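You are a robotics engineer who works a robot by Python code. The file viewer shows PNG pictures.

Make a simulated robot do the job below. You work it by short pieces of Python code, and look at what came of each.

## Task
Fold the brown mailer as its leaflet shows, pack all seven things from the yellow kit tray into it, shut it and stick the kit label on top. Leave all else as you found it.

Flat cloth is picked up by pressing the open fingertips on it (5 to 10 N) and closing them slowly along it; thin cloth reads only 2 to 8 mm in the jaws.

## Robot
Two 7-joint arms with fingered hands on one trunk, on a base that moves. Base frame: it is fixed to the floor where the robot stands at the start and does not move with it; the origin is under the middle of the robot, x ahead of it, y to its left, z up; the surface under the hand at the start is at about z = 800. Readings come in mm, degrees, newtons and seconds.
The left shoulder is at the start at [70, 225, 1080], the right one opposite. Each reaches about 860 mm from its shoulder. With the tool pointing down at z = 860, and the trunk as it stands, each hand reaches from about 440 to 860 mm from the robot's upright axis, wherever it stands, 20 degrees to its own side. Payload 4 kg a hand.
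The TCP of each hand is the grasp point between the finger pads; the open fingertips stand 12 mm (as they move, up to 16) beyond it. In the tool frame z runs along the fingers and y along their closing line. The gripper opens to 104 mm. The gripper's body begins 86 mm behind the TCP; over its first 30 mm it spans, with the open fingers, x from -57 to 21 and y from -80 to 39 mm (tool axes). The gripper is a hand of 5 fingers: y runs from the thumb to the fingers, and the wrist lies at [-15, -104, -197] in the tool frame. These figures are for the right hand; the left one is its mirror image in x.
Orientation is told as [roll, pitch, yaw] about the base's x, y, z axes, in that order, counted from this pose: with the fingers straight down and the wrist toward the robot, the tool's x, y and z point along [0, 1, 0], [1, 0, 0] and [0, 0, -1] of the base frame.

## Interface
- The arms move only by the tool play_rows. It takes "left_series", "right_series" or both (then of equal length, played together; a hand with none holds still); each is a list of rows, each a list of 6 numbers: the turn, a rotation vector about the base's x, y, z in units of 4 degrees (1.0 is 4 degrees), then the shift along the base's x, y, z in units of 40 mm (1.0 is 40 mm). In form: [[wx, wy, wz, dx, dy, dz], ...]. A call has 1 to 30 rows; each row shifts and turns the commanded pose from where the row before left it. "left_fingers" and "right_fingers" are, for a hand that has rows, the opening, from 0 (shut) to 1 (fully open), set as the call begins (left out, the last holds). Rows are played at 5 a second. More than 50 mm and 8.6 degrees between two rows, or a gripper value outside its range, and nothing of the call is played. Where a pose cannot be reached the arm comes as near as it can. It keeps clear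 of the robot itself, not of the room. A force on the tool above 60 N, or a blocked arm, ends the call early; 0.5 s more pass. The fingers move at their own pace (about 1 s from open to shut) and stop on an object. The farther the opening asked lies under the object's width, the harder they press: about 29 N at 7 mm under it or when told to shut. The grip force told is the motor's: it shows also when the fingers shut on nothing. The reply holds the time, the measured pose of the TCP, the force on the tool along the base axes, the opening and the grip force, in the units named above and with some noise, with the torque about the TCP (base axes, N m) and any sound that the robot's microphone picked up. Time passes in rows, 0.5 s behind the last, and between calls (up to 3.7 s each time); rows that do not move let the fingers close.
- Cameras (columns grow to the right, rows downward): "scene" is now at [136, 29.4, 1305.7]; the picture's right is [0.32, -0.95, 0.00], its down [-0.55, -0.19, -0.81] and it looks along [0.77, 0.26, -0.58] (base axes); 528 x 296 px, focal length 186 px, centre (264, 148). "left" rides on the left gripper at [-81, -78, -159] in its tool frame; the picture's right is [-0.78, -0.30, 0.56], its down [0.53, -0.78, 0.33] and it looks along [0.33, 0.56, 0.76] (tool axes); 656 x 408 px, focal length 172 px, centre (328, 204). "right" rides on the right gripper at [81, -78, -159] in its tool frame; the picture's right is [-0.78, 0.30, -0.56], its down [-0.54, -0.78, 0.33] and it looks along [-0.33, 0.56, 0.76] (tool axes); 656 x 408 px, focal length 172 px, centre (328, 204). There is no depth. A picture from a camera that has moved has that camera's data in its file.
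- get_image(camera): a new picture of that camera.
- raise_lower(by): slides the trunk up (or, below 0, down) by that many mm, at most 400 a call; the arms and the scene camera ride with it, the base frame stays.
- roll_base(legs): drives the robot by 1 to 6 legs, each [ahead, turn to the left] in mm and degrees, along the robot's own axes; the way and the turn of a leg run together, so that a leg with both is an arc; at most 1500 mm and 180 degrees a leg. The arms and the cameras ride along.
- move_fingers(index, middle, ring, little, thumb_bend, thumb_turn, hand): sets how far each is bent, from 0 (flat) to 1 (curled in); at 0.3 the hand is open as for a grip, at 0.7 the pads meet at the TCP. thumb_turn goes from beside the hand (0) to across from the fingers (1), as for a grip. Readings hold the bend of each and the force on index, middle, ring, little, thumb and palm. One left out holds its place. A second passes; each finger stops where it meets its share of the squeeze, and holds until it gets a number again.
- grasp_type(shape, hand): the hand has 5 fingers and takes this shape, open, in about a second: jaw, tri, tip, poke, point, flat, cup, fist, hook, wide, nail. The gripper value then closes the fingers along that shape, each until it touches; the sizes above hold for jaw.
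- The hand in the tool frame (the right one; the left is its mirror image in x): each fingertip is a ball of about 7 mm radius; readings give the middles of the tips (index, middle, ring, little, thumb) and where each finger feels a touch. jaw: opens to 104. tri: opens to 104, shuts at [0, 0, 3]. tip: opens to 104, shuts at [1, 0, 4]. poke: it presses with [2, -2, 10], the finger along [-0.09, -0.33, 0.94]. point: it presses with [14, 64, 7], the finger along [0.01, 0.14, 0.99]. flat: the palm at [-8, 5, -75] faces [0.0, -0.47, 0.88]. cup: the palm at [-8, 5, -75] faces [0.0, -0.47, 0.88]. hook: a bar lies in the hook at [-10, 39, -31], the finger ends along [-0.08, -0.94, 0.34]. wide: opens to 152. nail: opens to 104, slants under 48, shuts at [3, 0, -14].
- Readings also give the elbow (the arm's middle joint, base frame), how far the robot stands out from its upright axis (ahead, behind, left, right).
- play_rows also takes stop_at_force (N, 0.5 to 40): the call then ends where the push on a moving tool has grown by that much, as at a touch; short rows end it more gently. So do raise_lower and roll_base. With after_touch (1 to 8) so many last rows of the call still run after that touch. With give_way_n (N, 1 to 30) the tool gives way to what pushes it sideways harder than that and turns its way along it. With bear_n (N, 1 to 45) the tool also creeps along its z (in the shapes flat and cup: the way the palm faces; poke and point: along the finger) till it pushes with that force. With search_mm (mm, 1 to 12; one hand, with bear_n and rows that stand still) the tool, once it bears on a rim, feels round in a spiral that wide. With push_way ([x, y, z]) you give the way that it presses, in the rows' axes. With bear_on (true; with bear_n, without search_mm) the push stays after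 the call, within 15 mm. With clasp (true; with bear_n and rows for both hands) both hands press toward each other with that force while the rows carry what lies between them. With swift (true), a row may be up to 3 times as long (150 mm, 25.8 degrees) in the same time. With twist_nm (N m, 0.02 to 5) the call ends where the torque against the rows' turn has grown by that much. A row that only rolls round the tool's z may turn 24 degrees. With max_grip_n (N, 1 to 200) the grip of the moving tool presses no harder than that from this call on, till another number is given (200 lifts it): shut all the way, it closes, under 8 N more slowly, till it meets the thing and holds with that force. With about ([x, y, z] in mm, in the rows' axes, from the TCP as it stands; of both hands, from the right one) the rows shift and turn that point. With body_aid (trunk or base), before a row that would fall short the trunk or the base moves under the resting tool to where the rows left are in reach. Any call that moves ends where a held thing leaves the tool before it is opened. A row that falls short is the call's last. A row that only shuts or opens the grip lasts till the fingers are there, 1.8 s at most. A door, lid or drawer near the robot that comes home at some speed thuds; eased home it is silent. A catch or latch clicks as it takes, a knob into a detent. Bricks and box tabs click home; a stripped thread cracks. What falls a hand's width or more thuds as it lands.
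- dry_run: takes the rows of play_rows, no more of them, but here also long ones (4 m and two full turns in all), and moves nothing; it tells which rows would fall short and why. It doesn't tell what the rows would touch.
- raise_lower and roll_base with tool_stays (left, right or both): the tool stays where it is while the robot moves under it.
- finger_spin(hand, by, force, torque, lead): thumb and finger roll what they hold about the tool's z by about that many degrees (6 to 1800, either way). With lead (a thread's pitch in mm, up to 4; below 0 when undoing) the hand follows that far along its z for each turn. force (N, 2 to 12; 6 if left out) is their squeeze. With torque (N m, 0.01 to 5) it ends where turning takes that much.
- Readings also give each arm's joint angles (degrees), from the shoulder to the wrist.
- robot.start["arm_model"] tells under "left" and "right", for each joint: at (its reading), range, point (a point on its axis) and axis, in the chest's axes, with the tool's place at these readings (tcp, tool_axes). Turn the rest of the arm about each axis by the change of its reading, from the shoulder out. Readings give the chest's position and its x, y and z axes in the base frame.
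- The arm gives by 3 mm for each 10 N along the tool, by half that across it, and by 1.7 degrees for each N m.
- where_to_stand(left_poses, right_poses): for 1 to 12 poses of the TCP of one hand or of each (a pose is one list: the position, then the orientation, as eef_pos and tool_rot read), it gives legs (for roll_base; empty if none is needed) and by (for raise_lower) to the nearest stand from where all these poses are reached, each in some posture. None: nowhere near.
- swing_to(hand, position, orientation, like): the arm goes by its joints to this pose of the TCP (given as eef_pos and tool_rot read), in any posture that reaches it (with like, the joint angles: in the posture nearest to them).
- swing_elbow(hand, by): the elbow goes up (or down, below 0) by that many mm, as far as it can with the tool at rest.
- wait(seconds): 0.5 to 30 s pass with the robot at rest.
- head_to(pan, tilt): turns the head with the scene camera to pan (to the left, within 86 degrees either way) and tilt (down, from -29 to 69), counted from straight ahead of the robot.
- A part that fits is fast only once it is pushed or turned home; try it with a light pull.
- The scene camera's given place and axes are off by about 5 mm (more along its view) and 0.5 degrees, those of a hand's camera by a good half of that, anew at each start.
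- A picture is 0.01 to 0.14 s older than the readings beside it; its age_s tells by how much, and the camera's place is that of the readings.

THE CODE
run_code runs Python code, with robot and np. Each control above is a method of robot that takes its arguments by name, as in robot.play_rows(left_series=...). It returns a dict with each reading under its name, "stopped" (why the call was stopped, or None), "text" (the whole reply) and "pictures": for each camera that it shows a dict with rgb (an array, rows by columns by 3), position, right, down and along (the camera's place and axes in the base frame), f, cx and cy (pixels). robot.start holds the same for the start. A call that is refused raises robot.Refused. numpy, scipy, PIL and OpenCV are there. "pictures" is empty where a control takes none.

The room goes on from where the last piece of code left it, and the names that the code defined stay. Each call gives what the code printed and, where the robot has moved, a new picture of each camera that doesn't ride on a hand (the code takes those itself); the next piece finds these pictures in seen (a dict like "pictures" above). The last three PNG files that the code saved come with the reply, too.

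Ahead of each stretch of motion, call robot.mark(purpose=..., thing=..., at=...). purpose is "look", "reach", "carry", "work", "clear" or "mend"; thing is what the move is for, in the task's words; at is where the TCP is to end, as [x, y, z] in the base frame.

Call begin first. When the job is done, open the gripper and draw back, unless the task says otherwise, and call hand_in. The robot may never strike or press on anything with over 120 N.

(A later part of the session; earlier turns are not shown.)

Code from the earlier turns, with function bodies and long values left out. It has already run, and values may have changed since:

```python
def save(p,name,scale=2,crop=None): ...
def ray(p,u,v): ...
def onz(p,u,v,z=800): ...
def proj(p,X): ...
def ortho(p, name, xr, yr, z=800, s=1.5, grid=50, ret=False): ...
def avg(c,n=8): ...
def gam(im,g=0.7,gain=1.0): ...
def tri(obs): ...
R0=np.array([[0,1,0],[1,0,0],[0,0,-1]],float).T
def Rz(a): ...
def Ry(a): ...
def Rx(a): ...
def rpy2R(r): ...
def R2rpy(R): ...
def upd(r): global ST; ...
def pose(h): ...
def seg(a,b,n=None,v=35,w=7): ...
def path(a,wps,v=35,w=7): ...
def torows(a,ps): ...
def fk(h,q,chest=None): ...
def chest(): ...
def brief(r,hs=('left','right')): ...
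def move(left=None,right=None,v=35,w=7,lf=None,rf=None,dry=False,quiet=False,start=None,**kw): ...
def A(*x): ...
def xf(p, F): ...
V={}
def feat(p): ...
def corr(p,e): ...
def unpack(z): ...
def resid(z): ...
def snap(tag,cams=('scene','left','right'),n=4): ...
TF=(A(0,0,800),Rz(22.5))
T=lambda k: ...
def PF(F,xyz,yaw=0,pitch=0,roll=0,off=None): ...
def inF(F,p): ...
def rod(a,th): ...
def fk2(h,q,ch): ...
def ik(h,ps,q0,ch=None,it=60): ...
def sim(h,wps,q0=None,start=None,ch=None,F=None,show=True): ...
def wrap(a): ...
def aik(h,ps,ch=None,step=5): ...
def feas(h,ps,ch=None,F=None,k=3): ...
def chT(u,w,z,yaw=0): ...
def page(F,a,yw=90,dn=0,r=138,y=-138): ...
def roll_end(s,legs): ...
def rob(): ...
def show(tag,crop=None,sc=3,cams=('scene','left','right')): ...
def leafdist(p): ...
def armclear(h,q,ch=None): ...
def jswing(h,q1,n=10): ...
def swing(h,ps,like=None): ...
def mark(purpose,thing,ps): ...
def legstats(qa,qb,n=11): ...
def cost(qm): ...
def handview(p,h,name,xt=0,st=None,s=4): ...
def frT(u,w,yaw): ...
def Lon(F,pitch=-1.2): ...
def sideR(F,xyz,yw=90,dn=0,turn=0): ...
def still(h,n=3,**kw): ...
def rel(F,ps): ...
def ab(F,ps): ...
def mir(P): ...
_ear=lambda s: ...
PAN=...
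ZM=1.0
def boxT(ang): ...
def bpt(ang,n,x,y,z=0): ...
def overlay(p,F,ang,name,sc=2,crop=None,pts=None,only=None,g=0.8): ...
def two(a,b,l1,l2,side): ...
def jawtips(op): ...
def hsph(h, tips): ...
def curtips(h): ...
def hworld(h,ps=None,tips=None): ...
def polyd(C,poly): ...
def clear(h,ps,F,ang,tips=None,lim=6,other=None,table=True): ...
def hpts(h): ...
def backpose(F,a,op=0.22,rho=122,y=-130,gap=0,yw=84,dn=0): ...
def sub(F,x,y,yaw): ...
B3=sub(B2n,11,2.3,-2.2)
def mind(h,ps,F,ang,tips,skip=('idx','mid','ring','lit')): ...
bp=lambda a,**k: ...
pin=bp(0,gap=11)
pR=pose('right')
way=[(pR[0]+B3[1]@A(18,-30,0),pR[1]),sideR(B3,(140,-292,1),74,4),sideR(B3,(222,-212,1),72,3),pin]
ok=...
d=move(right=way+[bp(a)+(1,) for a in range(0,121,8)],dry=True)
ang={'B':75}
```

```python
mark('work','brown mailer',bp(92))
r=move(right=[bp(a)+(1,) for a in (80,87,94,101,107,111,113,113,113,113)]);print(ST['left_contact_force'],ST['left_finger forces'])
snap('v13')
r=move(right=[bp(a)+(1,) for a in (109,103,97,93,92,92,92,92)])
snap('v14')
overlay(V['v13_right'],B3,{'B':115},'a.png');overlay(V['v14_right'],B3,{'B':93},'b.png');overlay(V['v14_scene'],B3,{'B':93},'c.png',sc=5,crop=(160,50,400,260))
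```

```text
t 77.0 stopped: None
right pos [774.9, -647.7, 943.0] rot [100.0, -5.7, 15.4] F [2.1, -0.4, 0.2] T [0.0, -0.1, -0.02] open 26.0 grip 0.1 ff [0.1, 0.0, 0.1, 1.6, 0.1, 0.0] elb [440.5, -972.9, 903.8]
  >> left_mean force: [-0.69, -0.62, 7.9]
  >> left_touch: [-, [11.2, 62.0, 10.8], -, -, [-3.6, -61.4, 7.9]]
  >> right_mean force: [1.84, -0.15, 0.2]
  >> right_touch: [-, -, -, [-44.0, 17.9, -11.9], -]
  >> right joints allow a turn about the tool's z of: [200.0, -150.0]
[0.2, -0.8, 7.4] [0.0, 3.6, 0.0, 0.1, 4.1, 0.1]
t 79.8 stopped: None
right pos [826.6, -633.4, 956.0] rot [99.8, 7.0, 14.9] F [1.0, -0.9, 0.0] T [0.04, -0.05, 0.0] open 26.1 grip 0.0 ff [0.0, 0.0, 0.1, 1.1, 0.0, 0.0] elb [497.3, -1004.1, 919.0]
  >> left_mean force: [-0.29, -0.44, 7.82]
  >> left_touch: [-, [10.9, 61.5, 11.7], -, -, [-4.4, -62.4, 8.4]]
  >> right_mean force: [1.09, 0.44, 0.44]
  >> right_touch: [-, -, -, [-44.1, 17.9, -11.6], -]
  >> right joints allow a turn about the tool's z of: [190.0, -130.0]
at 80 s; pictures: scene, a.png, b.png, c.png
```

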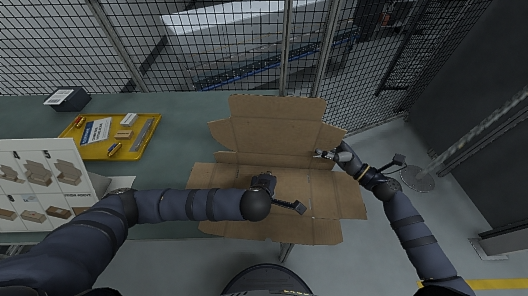

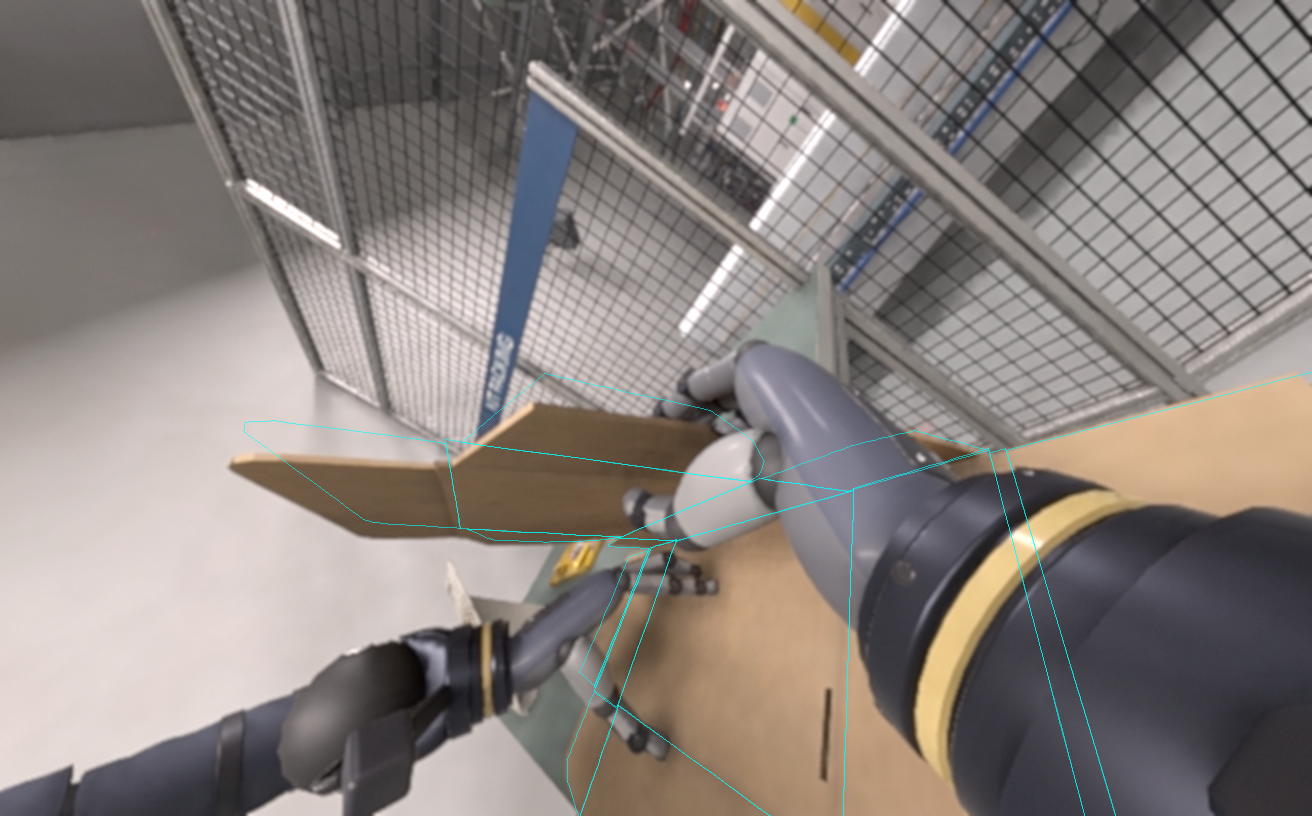

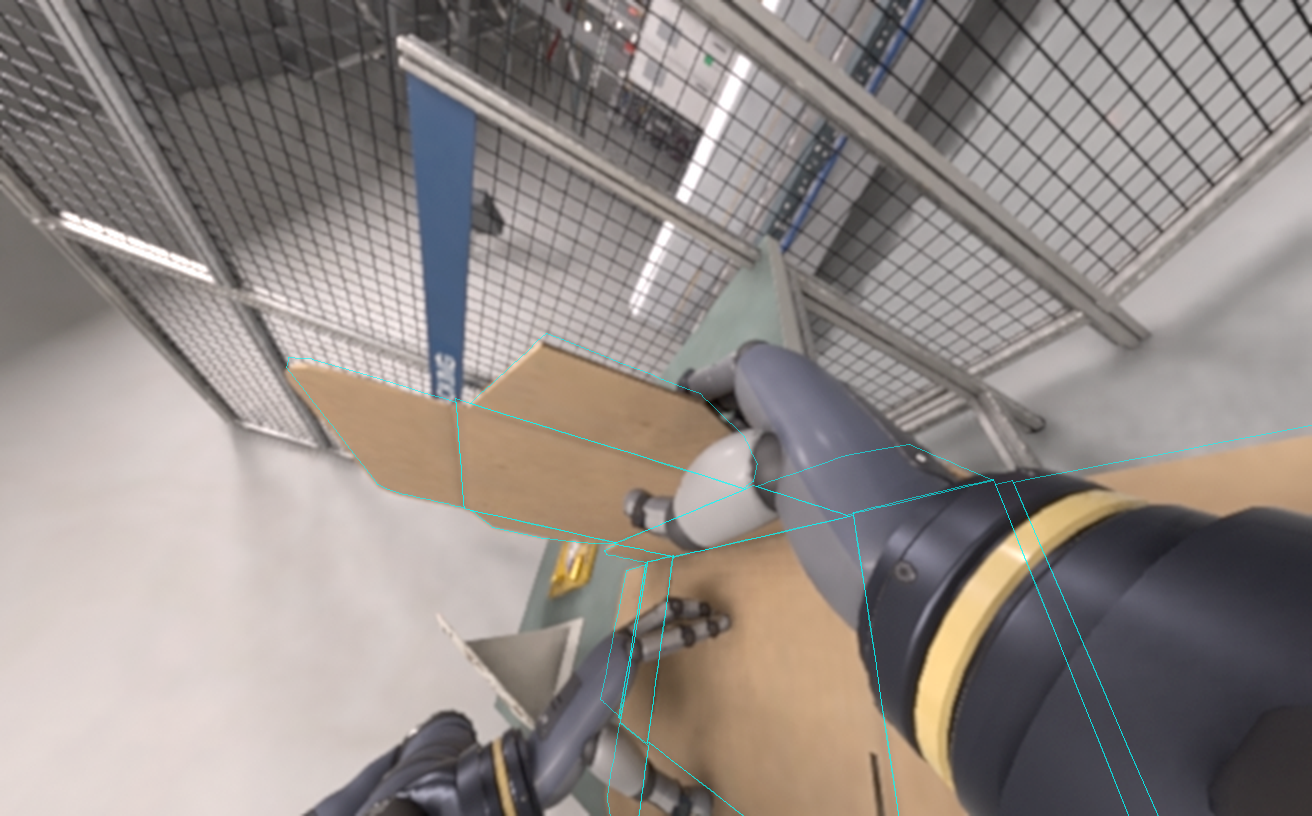

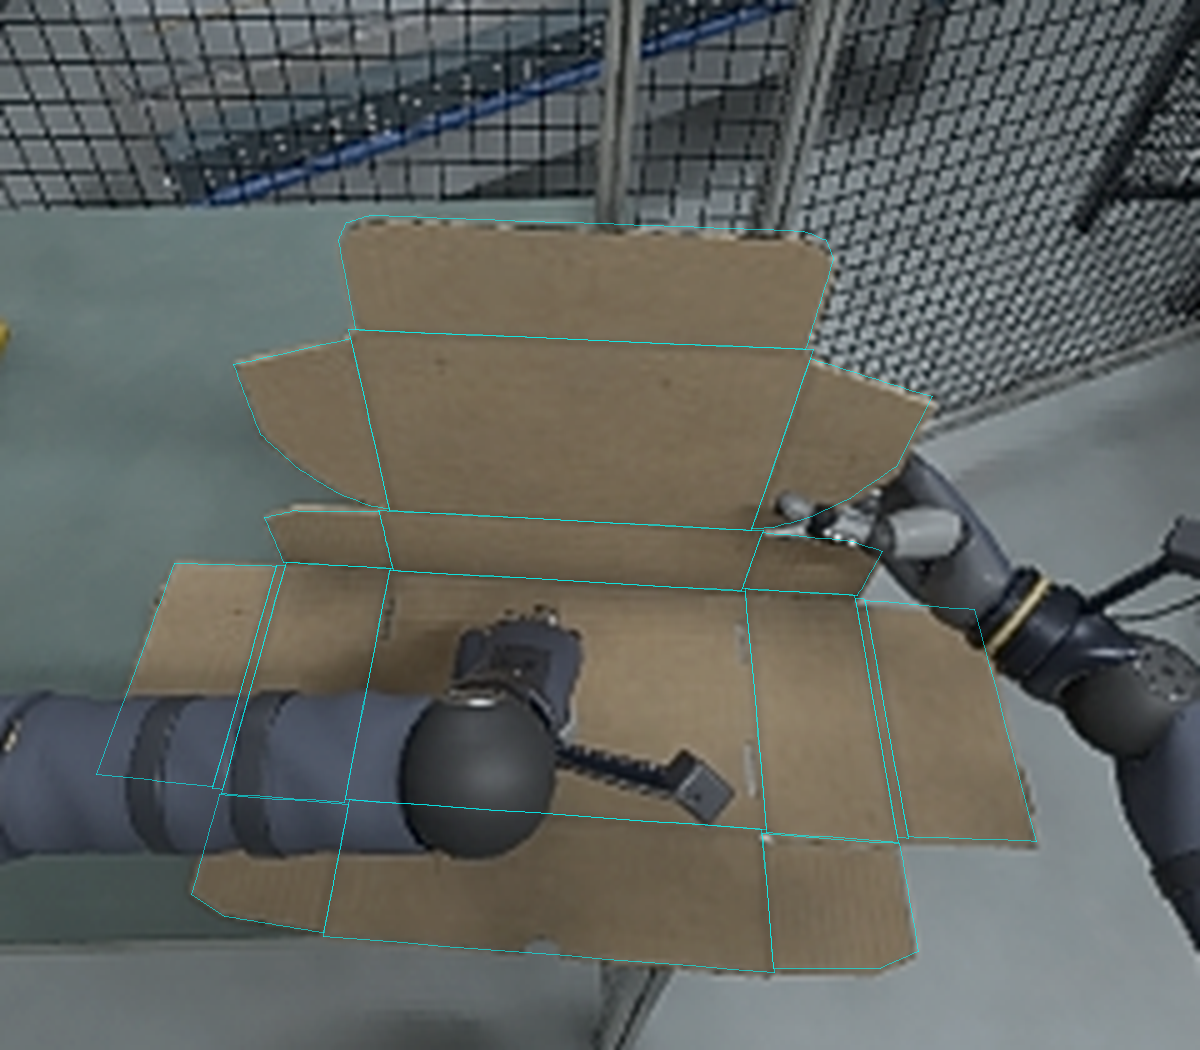

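```python
def ffs(h): return ST[h+'_finger forces']
for a0,a in ((92,82),(82,72),(72,62),(62,52)):
    r=move(right=[bp((a0+a)/2)+(1,),bp(a)+(1,)],quiet=True)
    print(a,r['time'],ffs('right'),r.get('right_touch'))
    if sum(ffs('right')[:4])<0.35: break
snap('v15')
overlay(V['v15_right'],B3,{'B':a},'b.png');overlay(V['v15_scene'],B3,{'B':a},'c.png',sc=5,crop=(160,50,400,260))
```

```text
82 83.3 [0.1, 0.1, 0.3, 0.6, 0.1, 0.0] [None, None, [-28.3, 14.7, 1.1], [-44.4, 16.6, -12.7], None]
72 84.3 [0.1, 0.3, 0.3, 0.1, 0.1, 0.1] [None, [-11.0, 13.8, 3.3], [-28.0, 14.0, -0.7], None, None]
62 85.2 [0.2, 0.2, 0.1, 0.1, 0.1, 0.1] None
52 86.1 [0.1, 0.1, 0.1, 0.0, 0.0, 0.0] None
at 87 s; pictures: scene, b.png, c.png
```

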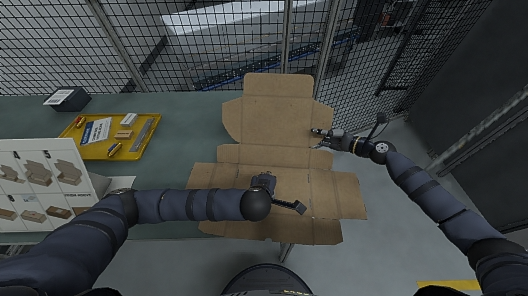

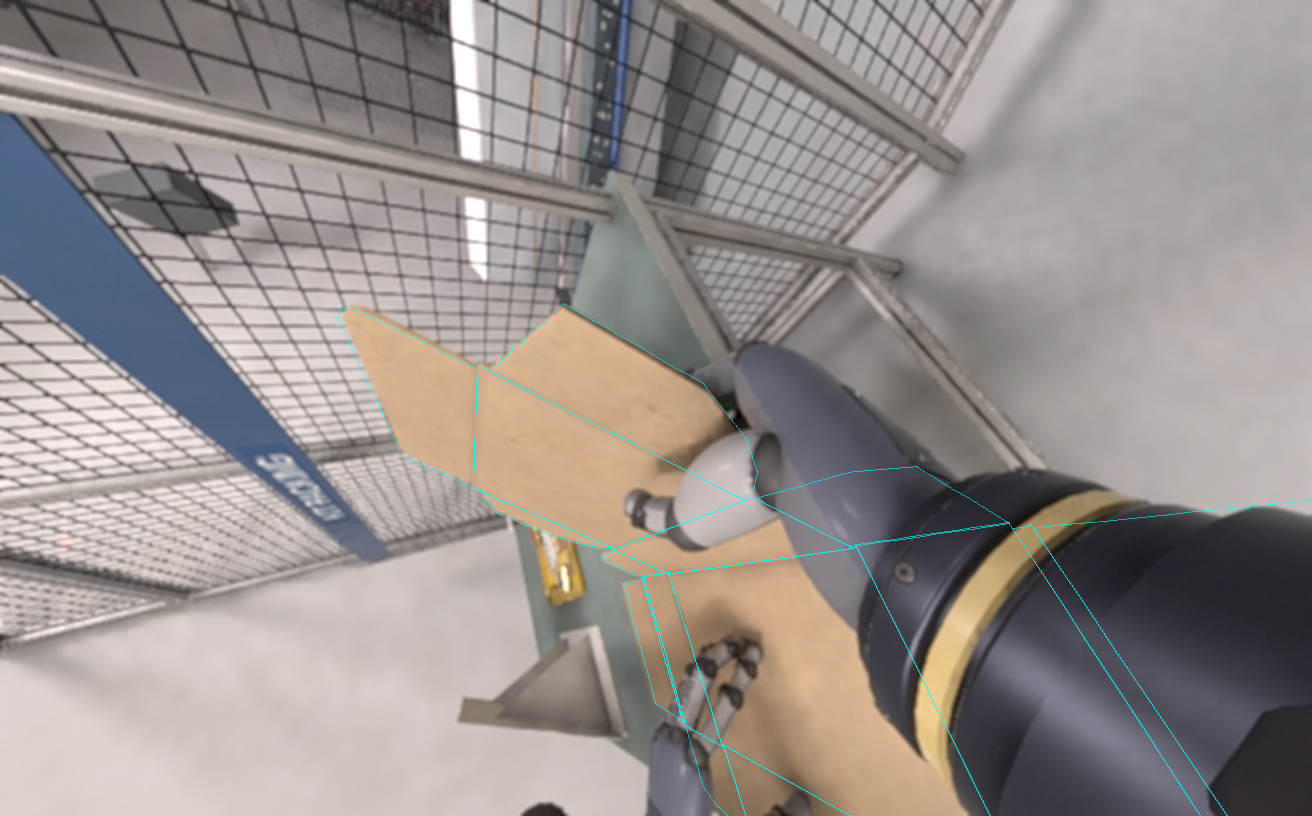

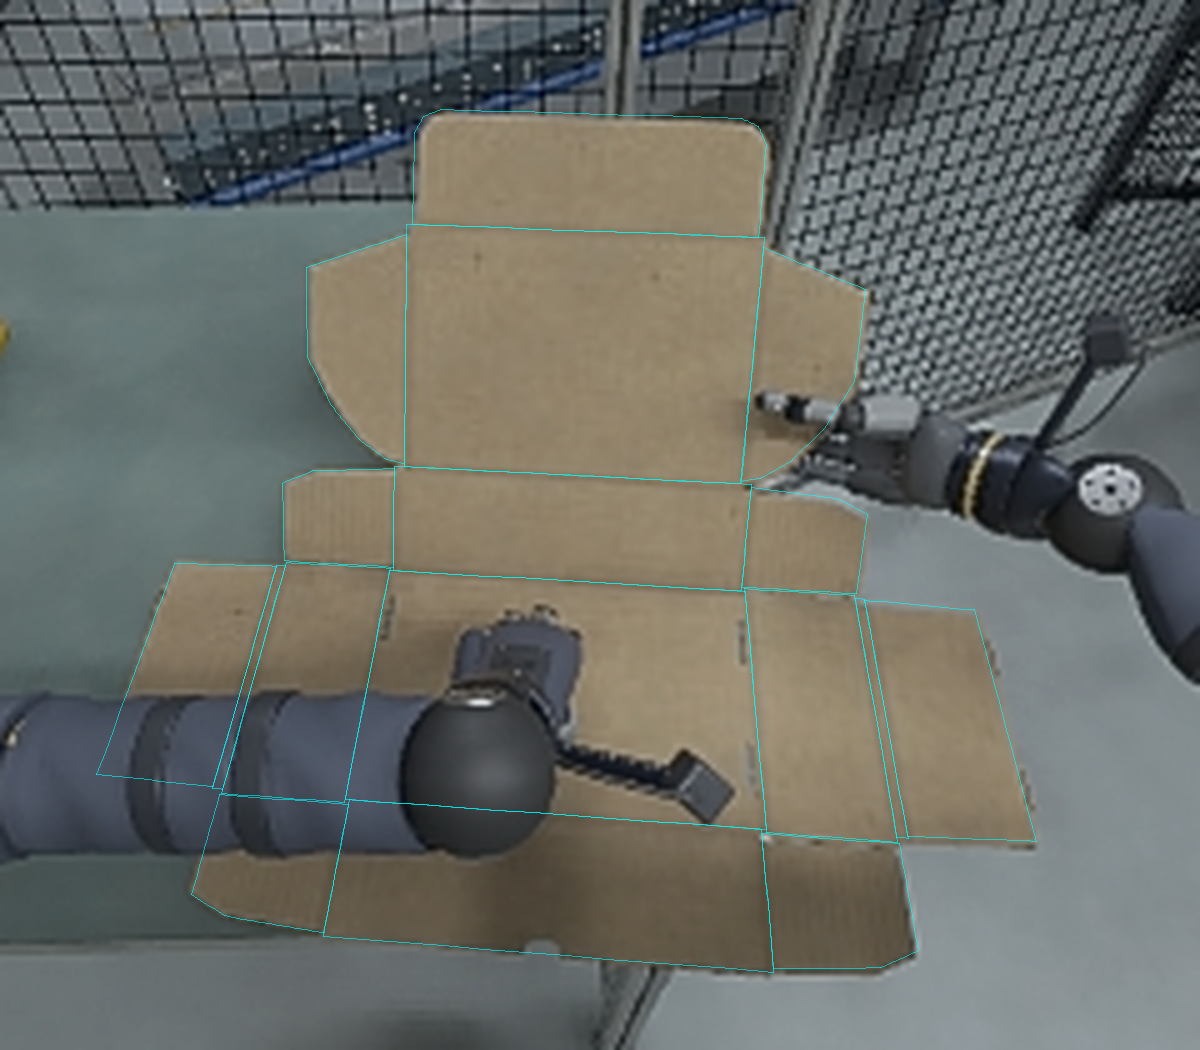

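```python
def backpose2(F,a,turn,yw,dn,op,rho,y,tipi=None):
    tips=jawtips(op)
    R=F[1]@Ry(-turn)@Rz(yw)@Ry(-90+dn)@Rz(180)@R0
    c=F[0]+F[1]@(A(91,y,ZM)+Ry(-a)@A(rho,0,0))
    nrm=F[1]@Ry(-a)@A(0,0,1)
    n,C,r=hsph('right',tips);m=np.array([x in('idx','mid','ring','lit') for x in n])
    Cw=(C-tips[1])@R.T
    hgt=(Cw[m]@nrm+r[m]).max()
    return (c-nrm*(hgt+1)-R@tips[1],R)
res=[]
for op in (0.25,0.5,0.8):
  for turn in (115,125,135,146):
    for yw in (80,95,110):
      for dn in (-10,-22,-35):
        ps=backpose2(B3,146,turn,yw,dn,op,125,-125)
        res.append((mind('right',ps,B3,{'B':146},jawtips(op)),op,turn,yw,dn,ps))
res.sort(key=lambda x:-x[0])
for x in res[:14]:
    o,L=aik('right',x[5],step=10);b=max(o,key=lambda y:y[0]) if o else None
    print('%.0f'%x[0],x[1:5],'L=%.0f'%L,b and (round(b[0]),np.round(b[1])),clear('right',x[5],B3,{'B':146},jawtips(x[1]),lim=3))
print(ST['right_joint angles'])
```

```text
19 (0.5, 146, 80, -35) L=533 (39, array([ 37.,  53., -76.,  75.,  -4.,  76.,  84.])) idx/dR:-0 idx/lid:0 mid/lid:0 mid/dR:1
17 (0.8, 135, 95, -35) L=476 (60, array([ 27.,  64., -68.,  92.,  -5.,  55.,  94.])) ring/dR:-0 mid/lid:0 ring/lid:0 mid/dR:0
17 (0.8, 125, 95, -35) L=474 (60, array([ 28.,  64., -68.,  92.,  -7.,  55., 105.])) ring/dR:-0 ring/lid:0
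14 (0.5, 146, 95, -22) L=485 (56, array([ 12.,  57., -52.,  89.,  -1.,  59.,  77.])) idx/lid:-0 mid/lid:0 mid/dR:1 idx/dR:1 ring/dR:3
13 (0.5, 135, 95, -22) L=475 (61, array([ 10.,  58., -50.,  92.,  -2.,  54.,  89.])) ring/dR:-0 ring/lid:0 mid/lid:1 mid/dR:1
12 (0.8, 115, 95, -35) L=472 (57, array([ 45.,  65., -90.,  92.,   4.,  55., 108.])) ring/dR:-0 ring/lid:0 lit/dR:1
11 (0.8, 146, 110, -35) L=414 (77, array([ 12.,  70., -56., 107.,  -3.,  34.,  79.])) mid/lid:-0 idx/lid:0 mid/dR:0
11 (0.5, 146, 95, -35) L=474 (61, array([ 29.,  63., -69.,  92.,  -4.,  54.,  83.])) idx/lid:-0 mid/lid:0 mid/dR:1 idx/dR:1
11 (0.8, 146, 95, -35) L=478 (59, array([ 27.,  63., -69.,  91.,  -4.,  56.,  82.])) mid/lid:-0 idx/lid:0 mid/dR:0 idx/dR:1
11 (0.8, 125, 95, -22) L=466 (63, array([  6.,  59., -48.,  94.,  -3.,  52.,  98.])) ring/dR:-0 lit/dR:0 ring/lid:0
11 (0.8, 115, 95, -22) L=454 (67, array([ 18.,  65., -63.,  97.,   8.,  48., 101.])) lit/dR:-0 ring/dR:2 ring/lid:3
10 (0.8, 135, 95, -22) L=478 (59, array([  8.,  58., -50.,  91.,  -2.,  56.,  87.])) ring/dR:0 ring/lid:0 mid/lid:1 mid/dR:1 lit/dR:2
10 (0.5, 135, 80, -35) L=534 (39, array([ 36.,  53., -76.,  74.,  -3.,  76.,  94.])) ring/lid:-0 mid/lid:0 ring/dR:0 mid/dR:0 idx/dR:3 idx/lid:3
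10 (0.8, 115, 95, -10) L=439 (69, array([ 10.,  64., -62., 101.,  25.,  46.,  82.])) lit/dR:-0
[20.8, 45.2, -32.0, 89.7, 109.5, -29.6, 60.6]
at 87 s; pictures: none, as the robot has not moved
```

```python
mark('reach','brown mailer',PF(B3,(-120,110,-10)))
r=upd(robot.grasp_type(shape='flat',hand='left'));brief(r,('left',));print(r['left_fingertips'],r['left_bend'],inF(B3,pose('left')[0]))
snap('v16',('right','scene','left'))
overlay(V['v16_right'],B3,None,'a.png',sc=5,crop=(250,270,450,408),pts=hpts('left'));save(V['v16_left'],'l.png')
q=dict(V['v16_scene']);q['rgb']=gam(q['rgb'],.7,1.3);save(q,'b.png',8,(190,130,350,250))
```

```text
t 87.8 stopped: None
left pos [676.0, -527.5, 809.5] rot [-0.4, -1.2, 11.6] F [0.5, 0.4, 0.2] T [0.0, -0.01, -0.01] open 0.4 grip 0.1 ff [0.0, 0.0, 0.0, 0.0, 0.0, 0.0] elb [450.9, -246.8, 985.9]
[[-11.6, 92.0, -19.2], [11.1, 103.8, -16.6], [32.0, 93.8, -19.7], [52.4, 70.7, -30.5], [-48.7, 51.4, -44.6]] [0.03, 0.01, 0.03, 0.06, 0.33, 0.11] [-37.88   8.25   9.5 ]
at 88 s; pictures: scene, a.png, l.png, b.png
```

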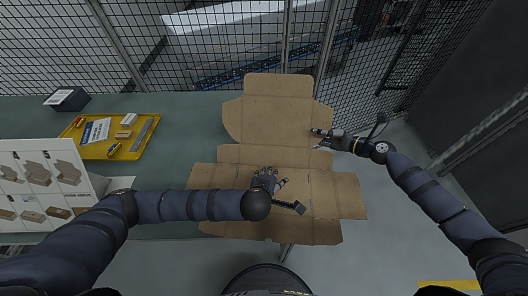

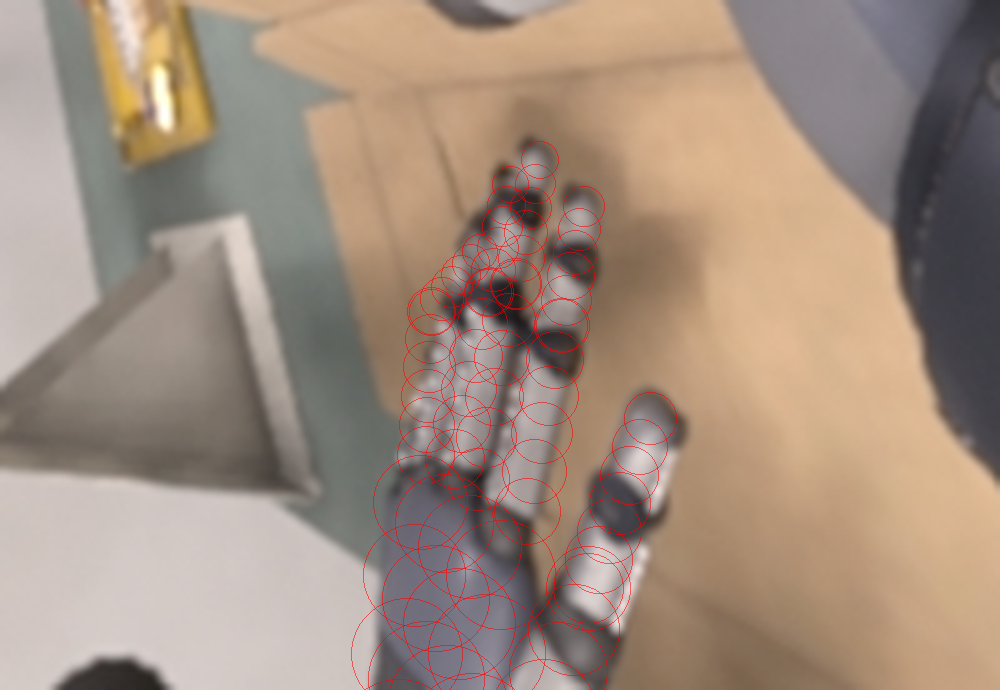

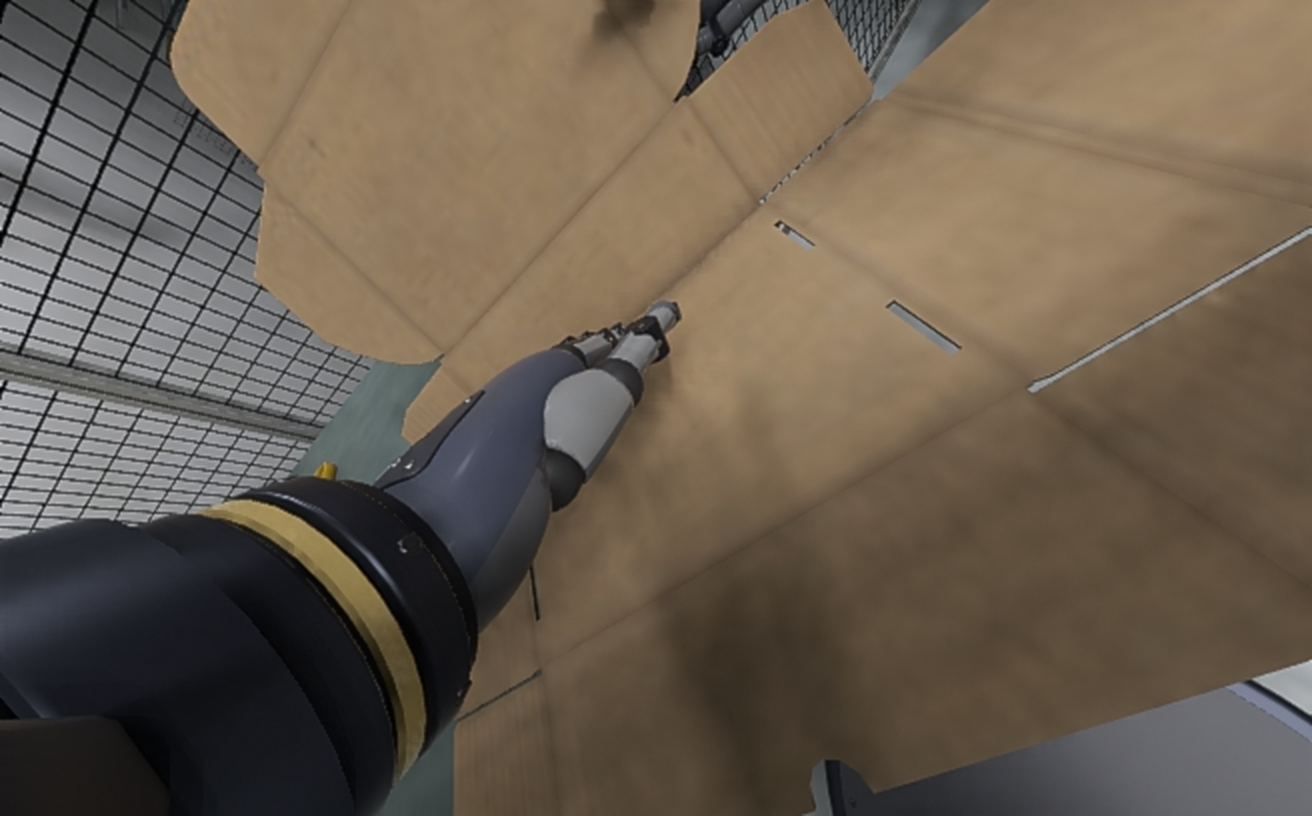

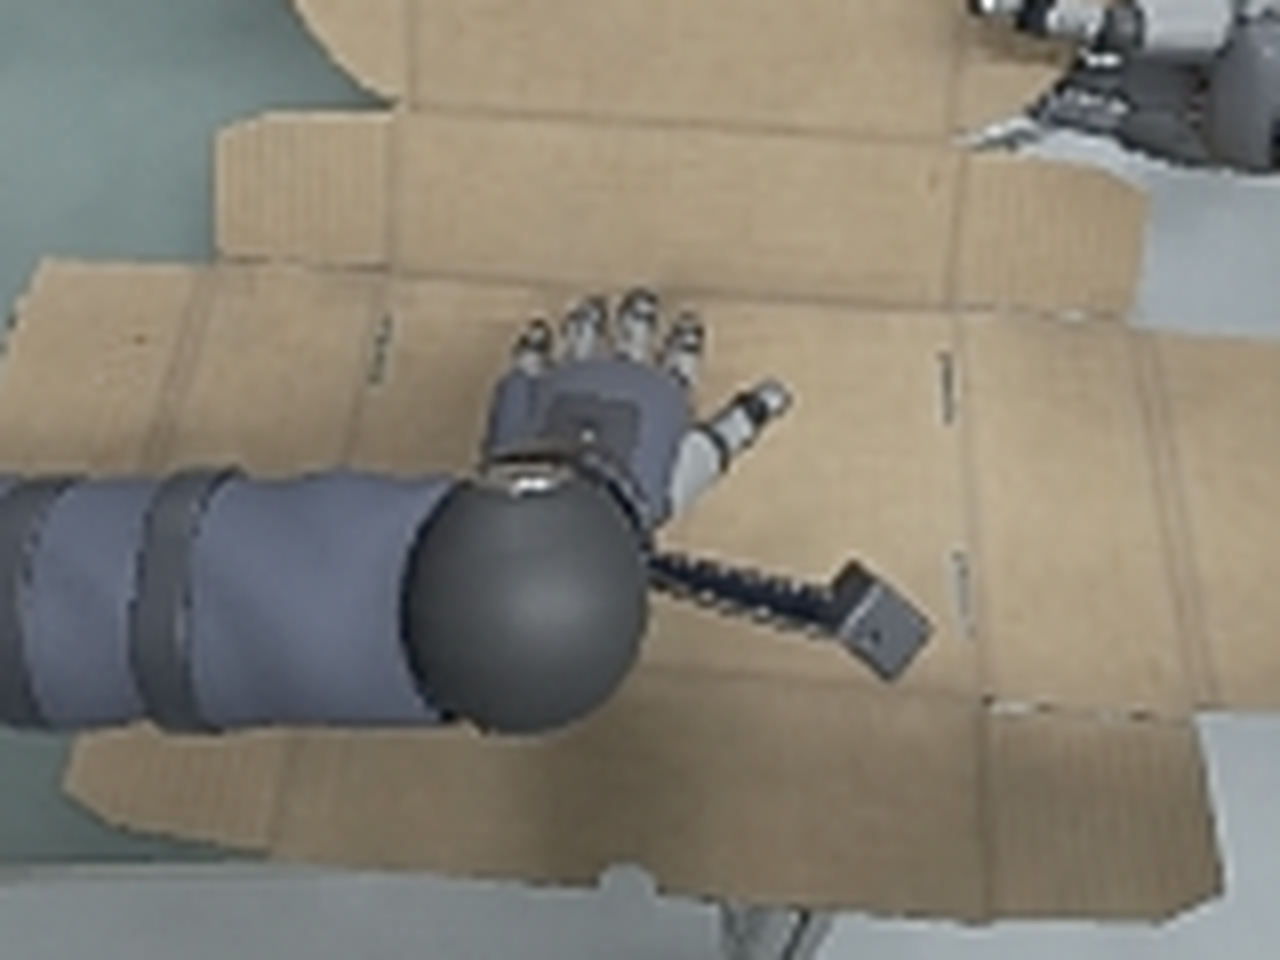

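```python
FLAT=curtips('left').copy();mt=np.array(ST['left_fingertips'][1])
for yaw in (-20,-35,-50):
  for pitch in (-6,-14):
    ps=PF(B3,(-35,20,9.5),yaw,pitch,off=mt)
    print(yaw,pitch,clear('left',ps,B3,{'B':150},lim=14,table=False))
    o,L=aik('left',ps,step=10);o=[x for x in o if x[1][5]<0 and x[1][0]<90]
    q=sim('left',[ps]);print('    leaf clear',min(round(armclear('left',x[1])[0]) for x in o))
```

```text
-20 -6 ball/T:-7 wrist/T:-4 mid/base:0 idx/base:2 ring/base:3 lit/base:11
left err 0/0 q [  38.   36. -101.  132.  -11.  -80.   80.] elb [ 273. -328.  189.] wr [ 224. -634.  167.]
    leaf clear 92
-20 -14 idx/base:0 mid/base:0 ring/base:1 lit/base:6 idxP/base:14
left err 0/0 q [  35.   37. -105.  128.  -26.  -76.   85.] elb [ 258. -323.  182.] wr [ 206. -626.  134.]
    leaf clear 93
-35 -6 wrist/T:-9 ball/T:-8 mid/base:0 idx/base:2 ring/base:3 wrist/lid:5 wrist/dL:10 lit/base:11
left err 0/0 q [  43.   47. -101.  132.   -5.  -59.   68.] elb [ 267. -281.  231.] wr [ 257. -585.  167.]
    leaf clear 88
-35 -14 idx/base:0 mid/base:0 ring/base:1 lit/base:6 idxP/base:14
left err 0/0 q [  39.   48. -103.  128.  -22.  -53.   76.] elb [ 249. -275.  224.] wr [ 242. -572.  134.]
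    leaf clear 87
-50 -6 wrist/dL:-14 wrist/lid:-4 palm/dL:-0 wrist/T:0 mid/base:0 idx/base:2 ring/base:3 palm/lid:3 lit/base:11 litP/lid:13 lit/lid:14
left err 0/0 q [  51.   53. -103.  128.    9.  -39.   51.] elb [ 270. -256.  272.] wr [ 302. -546.  167.]
    leaf clear 102
-50 -14 idx/base:0 mid/base:0 ring/base:1 lit/base:6 wrist/dL:9 idxP/base:14
left err 0/0 q [  45.   55. -103.  125.  -10.  -30.   63.] elb [ 250. -250.  261.] wr [ 290. -530.  134.]
    leaf clear 98
at 88 s; pictures: none, as the robot has not moved
```

```python
Lh2=PF(B3,(-38,20,11.5),-30,-15,off=mt)
mark('reach','brown mailer',Lh2)
cur=pose('left');mid=seg(cur,Lh2,5)[3]
r=move(left=[(mid[0]+A(0,0,8),mid[1]),Lh2+(2,)],v=25)
r=still('left',5,bear_n=8,bear_on=True,push_way=[0,0,-1])
print(inF(TF,ST['left_elbow']),armclear('left',ST['left_joint angles'])[0])
def bq(a):
    t=np.clip((a-75)/(146-75),0,1)
    return backpose2(B3,a,a-8*t,80+10*t,0-30*t,0.5,138-13*t,-131+6*t)
oth=hworld('left')
for a in (52,70,90,110,130,146,150):
    print(a,np.round(inF(B3,bq(a)[0])),clear('right',bq(a),B3,{'B':a},jawtips(.5),other=oth,lim=5))
print(clear('left',pose('left'),B3,{'B':150},lim=14,table=False))
d=move(right=[bq(a)+(1,) for a in list(range(52,147,6))+[146]+list(range(140,89,-6))],dry=True)
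```

```text
t 89.4 stopped: None
left pos [574.9, -505.1, 769.3] rot [0.0, -15.3, -12.9] F [-0.6, 0.2, -0.3] T [0.0, 0.0, 0.01] open 96.2 grip 0.1 ff [0.0, 0.0, 0.1, 0.0, 0.0, 0.0] elb [336.6, -170.3, 1007.4]
  >> left joints allow a turn about the tool's z of: [80.0, -120.0]
t 90.9 stopped: None
left pos [575.7, -506.8, 758.0] rot [0.1, -16.2, -12.7] F [-2.0, 1.3, 5.1] T [-0.05, -0.52, 0.07] open 0.0 grip 0.1 ff [0.8, 2.7, 1.2, 0.1, 0.1, 0.0] elb [334.1, -173.3, 1002.6]
  >> left_mean force: [-0.88, 0.31, 2.18]
  >> left_touch: [[-11.9, 94.5, -18.6], [11.1, 105.1, -15.5], [32.6, 97.1, -19.3], -, -]
  >> right_mean force: [0.21, -0.15, -0.46]
  >> left joints allow a turn about the tool's z of: [90.0, -120.0]
[ 242.35 -287.96  202.6 ] 122.33301278424355
52 [ 162. -137.  133.] idxP/dR:-1 idx/dR:0 mid/dR:0 mid/lid:1 ring/dR:1 litP/eBR:2 idx/lid:2 ring/lid:2 lit/dR:2 midP/dR:2 palm/eBR:4
70 [ 118. -137.  149.] idxP/dR:-1 mid/dR:0 idx/dR:0 mid/lid:1 ring/dR:1 litP/eBR:2 idx/lid:2 ring/lid:2 lit/dR:2 midP/dR:2 palm/eBR:4
90 [  67. -139.  147.] mid/dR:0 idx/dR:0 mid/lid:0 ring/dR:1 idx/lid:1 ring/lid:2 lit/dR:3 palm/eBR:4 litP/eBR:5
110 [  21. -141.  128.] mid/dR:0 mid/lid:0 ring/dR:1 idx/dR:1 idx/lid:1 ring/lid:1 lit/dR:4
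130 [ -15. -144.   97.] mid/lid:-0 mid/dR:0 ring/dR:1 ring/lid:1 idx/lid:1 idx/dR:1
146 [ -34. -145.   65.] mid/lid:-0 mid/dR:0 ring/dR:0 ring/lid:1 idx/lid:2 idx/dR:2
150 [ -38. -145.   56.] mid/lid:0 mid/dR:0 ring/dR:0 ring/lid:1 idx/lid:2 idx/dR:2
ring/base:-1 mid/base:-1 idx/base:0 lit/base:2 ringP/base:9 idxP/base:9 th/F:9 idxP/F:10 midP/base:10 idx/F:10 thP/F:13
26 every row is in reach
right fingertips at the last pose, as now bent (base frame): [[832.0, -627.0, 953.0], [831.0, -625.0, 936.0], [831.0, -627.0, 919.0], [838.0, -634.0, 903.0], [794.0, -644.0, 946.0]]
at 91 s; pictures: scene
```

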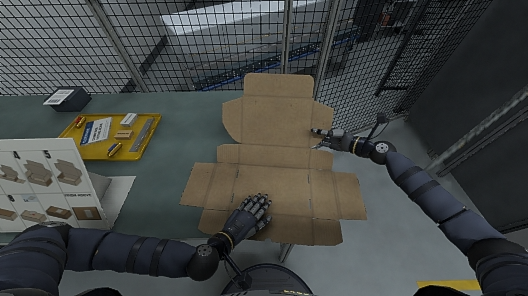

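```python
def bq(a):
    t=np.clip((a-75)/(146-75),0,1)
    return backpose2(B3,a,a-8*t,80+10*t,-4-26*t,0.5,138-13*t,-131+6*t)
mark('work','brown mailer',bq(145))
r=move(right=[bq(a)+(1,) for a in (54,59,65,72,79,86,93,100,107,114,121,128,134,139,143,145,145,145)],rf=0.5)
print(ST['left_contact_force'],ffs('left'))
snap('v17')
overlay(V['v17_left'],B3,{'B':145},'a.png');overlay(V['v17_right'],B3,{'B':145},'b.png');overlay(V['v17_scene'],B3,{'B':145},'c.png',sc=5,crop=(160,90,400,296))
```

```text
t 95.0 stopped: None
right pos [726.7, -671.1, 869.3] rot [62.1, -40.6, 57.0] F [1.6, -1.5, 7.5] T [0.24, -0.16, -0.03] open 52.5 grip 0.1 ff [0.0, 4.0, 2.5, 0.0, 0.0, 0.0] elb [515.6, -977.4, 909.5]
  >> left_mean force: [0.49, 0.67, 8.39]
  >> left_touch: [[-12.0, 93.4, -19.3], [10.7, 104.8, -16.3], [33.3, 95.5, -18.4], -, -]
  >> right_mean force: [0.63, -0.77, 7.35]
  >> right_touch: [-, [-12.9, 31.1, 9.3], [-28.6, 30.5, 2.4], -, -]
  >> right joints allow a turn about the tool's z of: [250.0, -110.0]
[0.5, 1.3, 9.0] [3.5, 5.1, 0.9, 0.0, 0.1, 0.1]
at 95 s; pictures: scene, a.png, b.png, c.png
```

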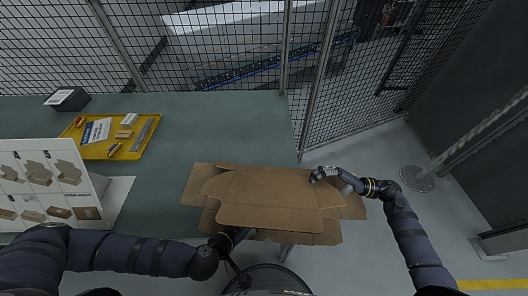

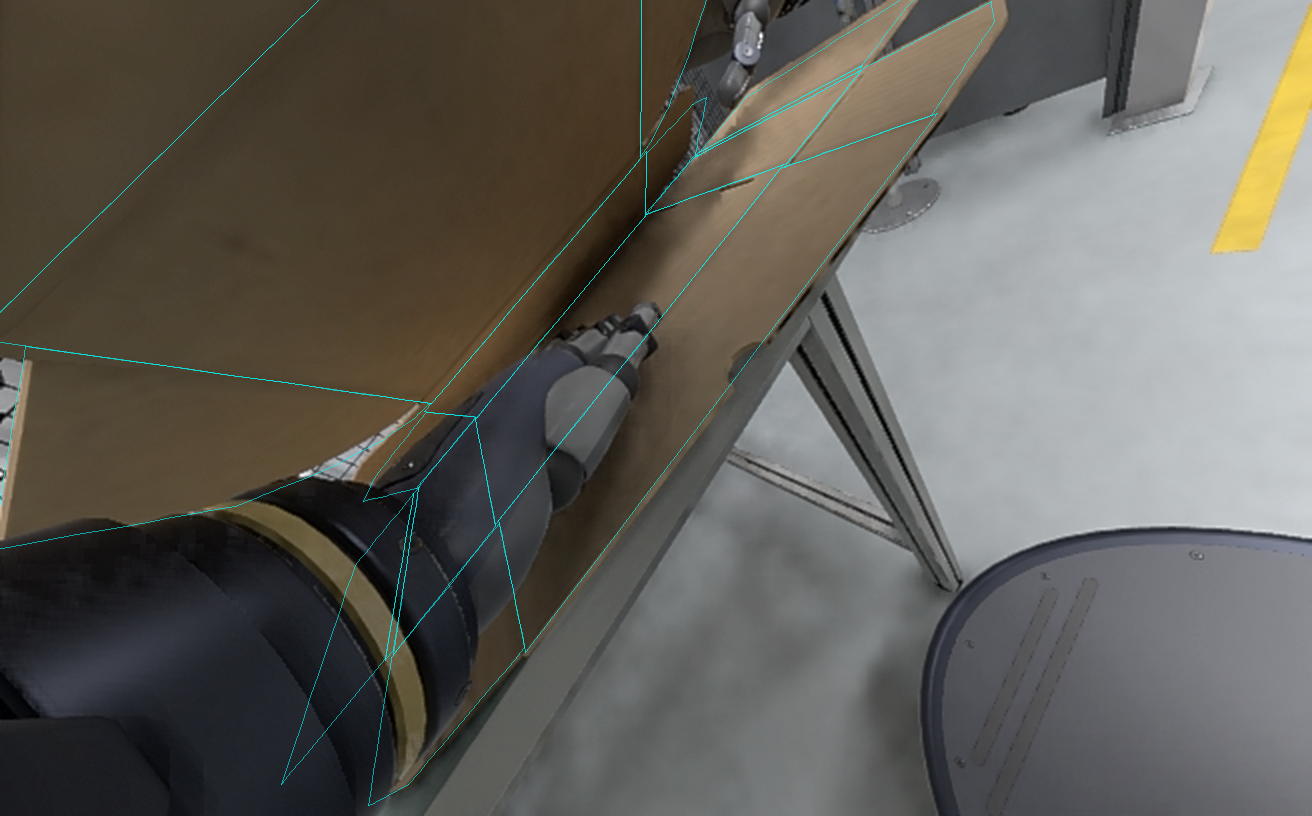

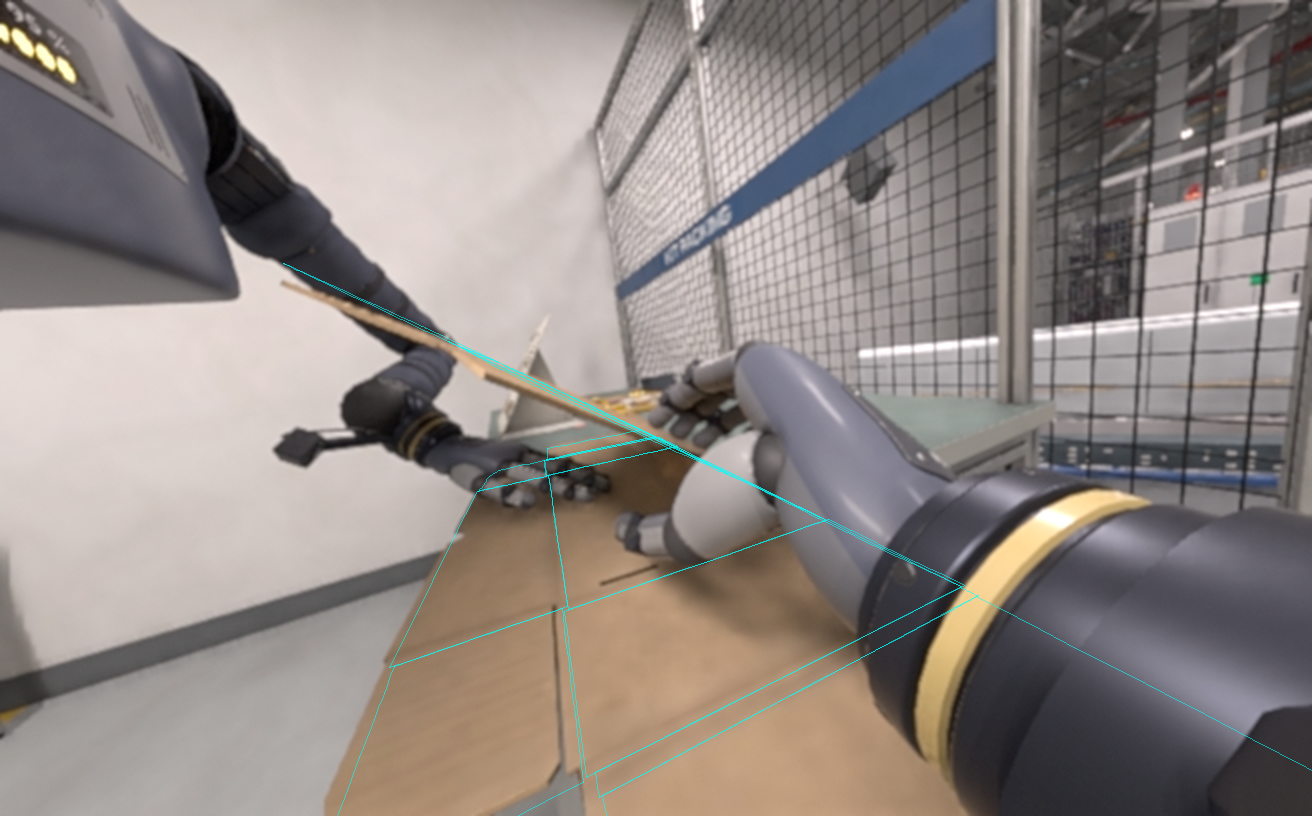

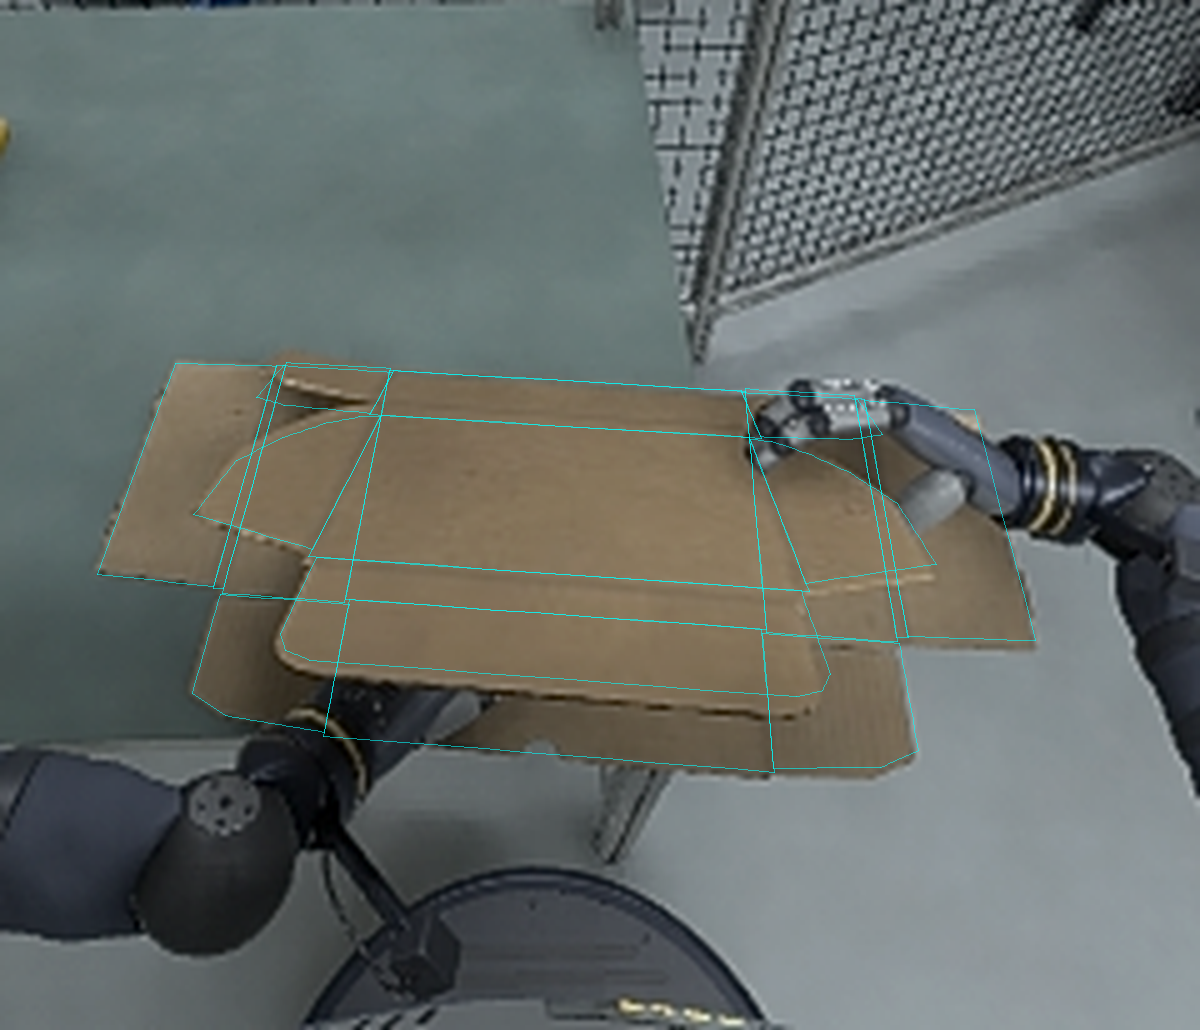

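```python
def zoom(k,name,crop,sc,g=0.6,gain=1.3):
    q=dict(V[k]);q['rgb']=gam(q['rgb'],g,gain);save(q,name,sc,crop)
zoom('v17_left','a.png',(270,0,420,140),7,0.5,1.6)
zoom('v17_left','b.png',(130,150,300,270),7,0.5,1.6)
zoom('v17_scene','c.png',(190,145,370,215),8)
```

```text
at 95 s; pictures: a.png, b.png, c.png
```

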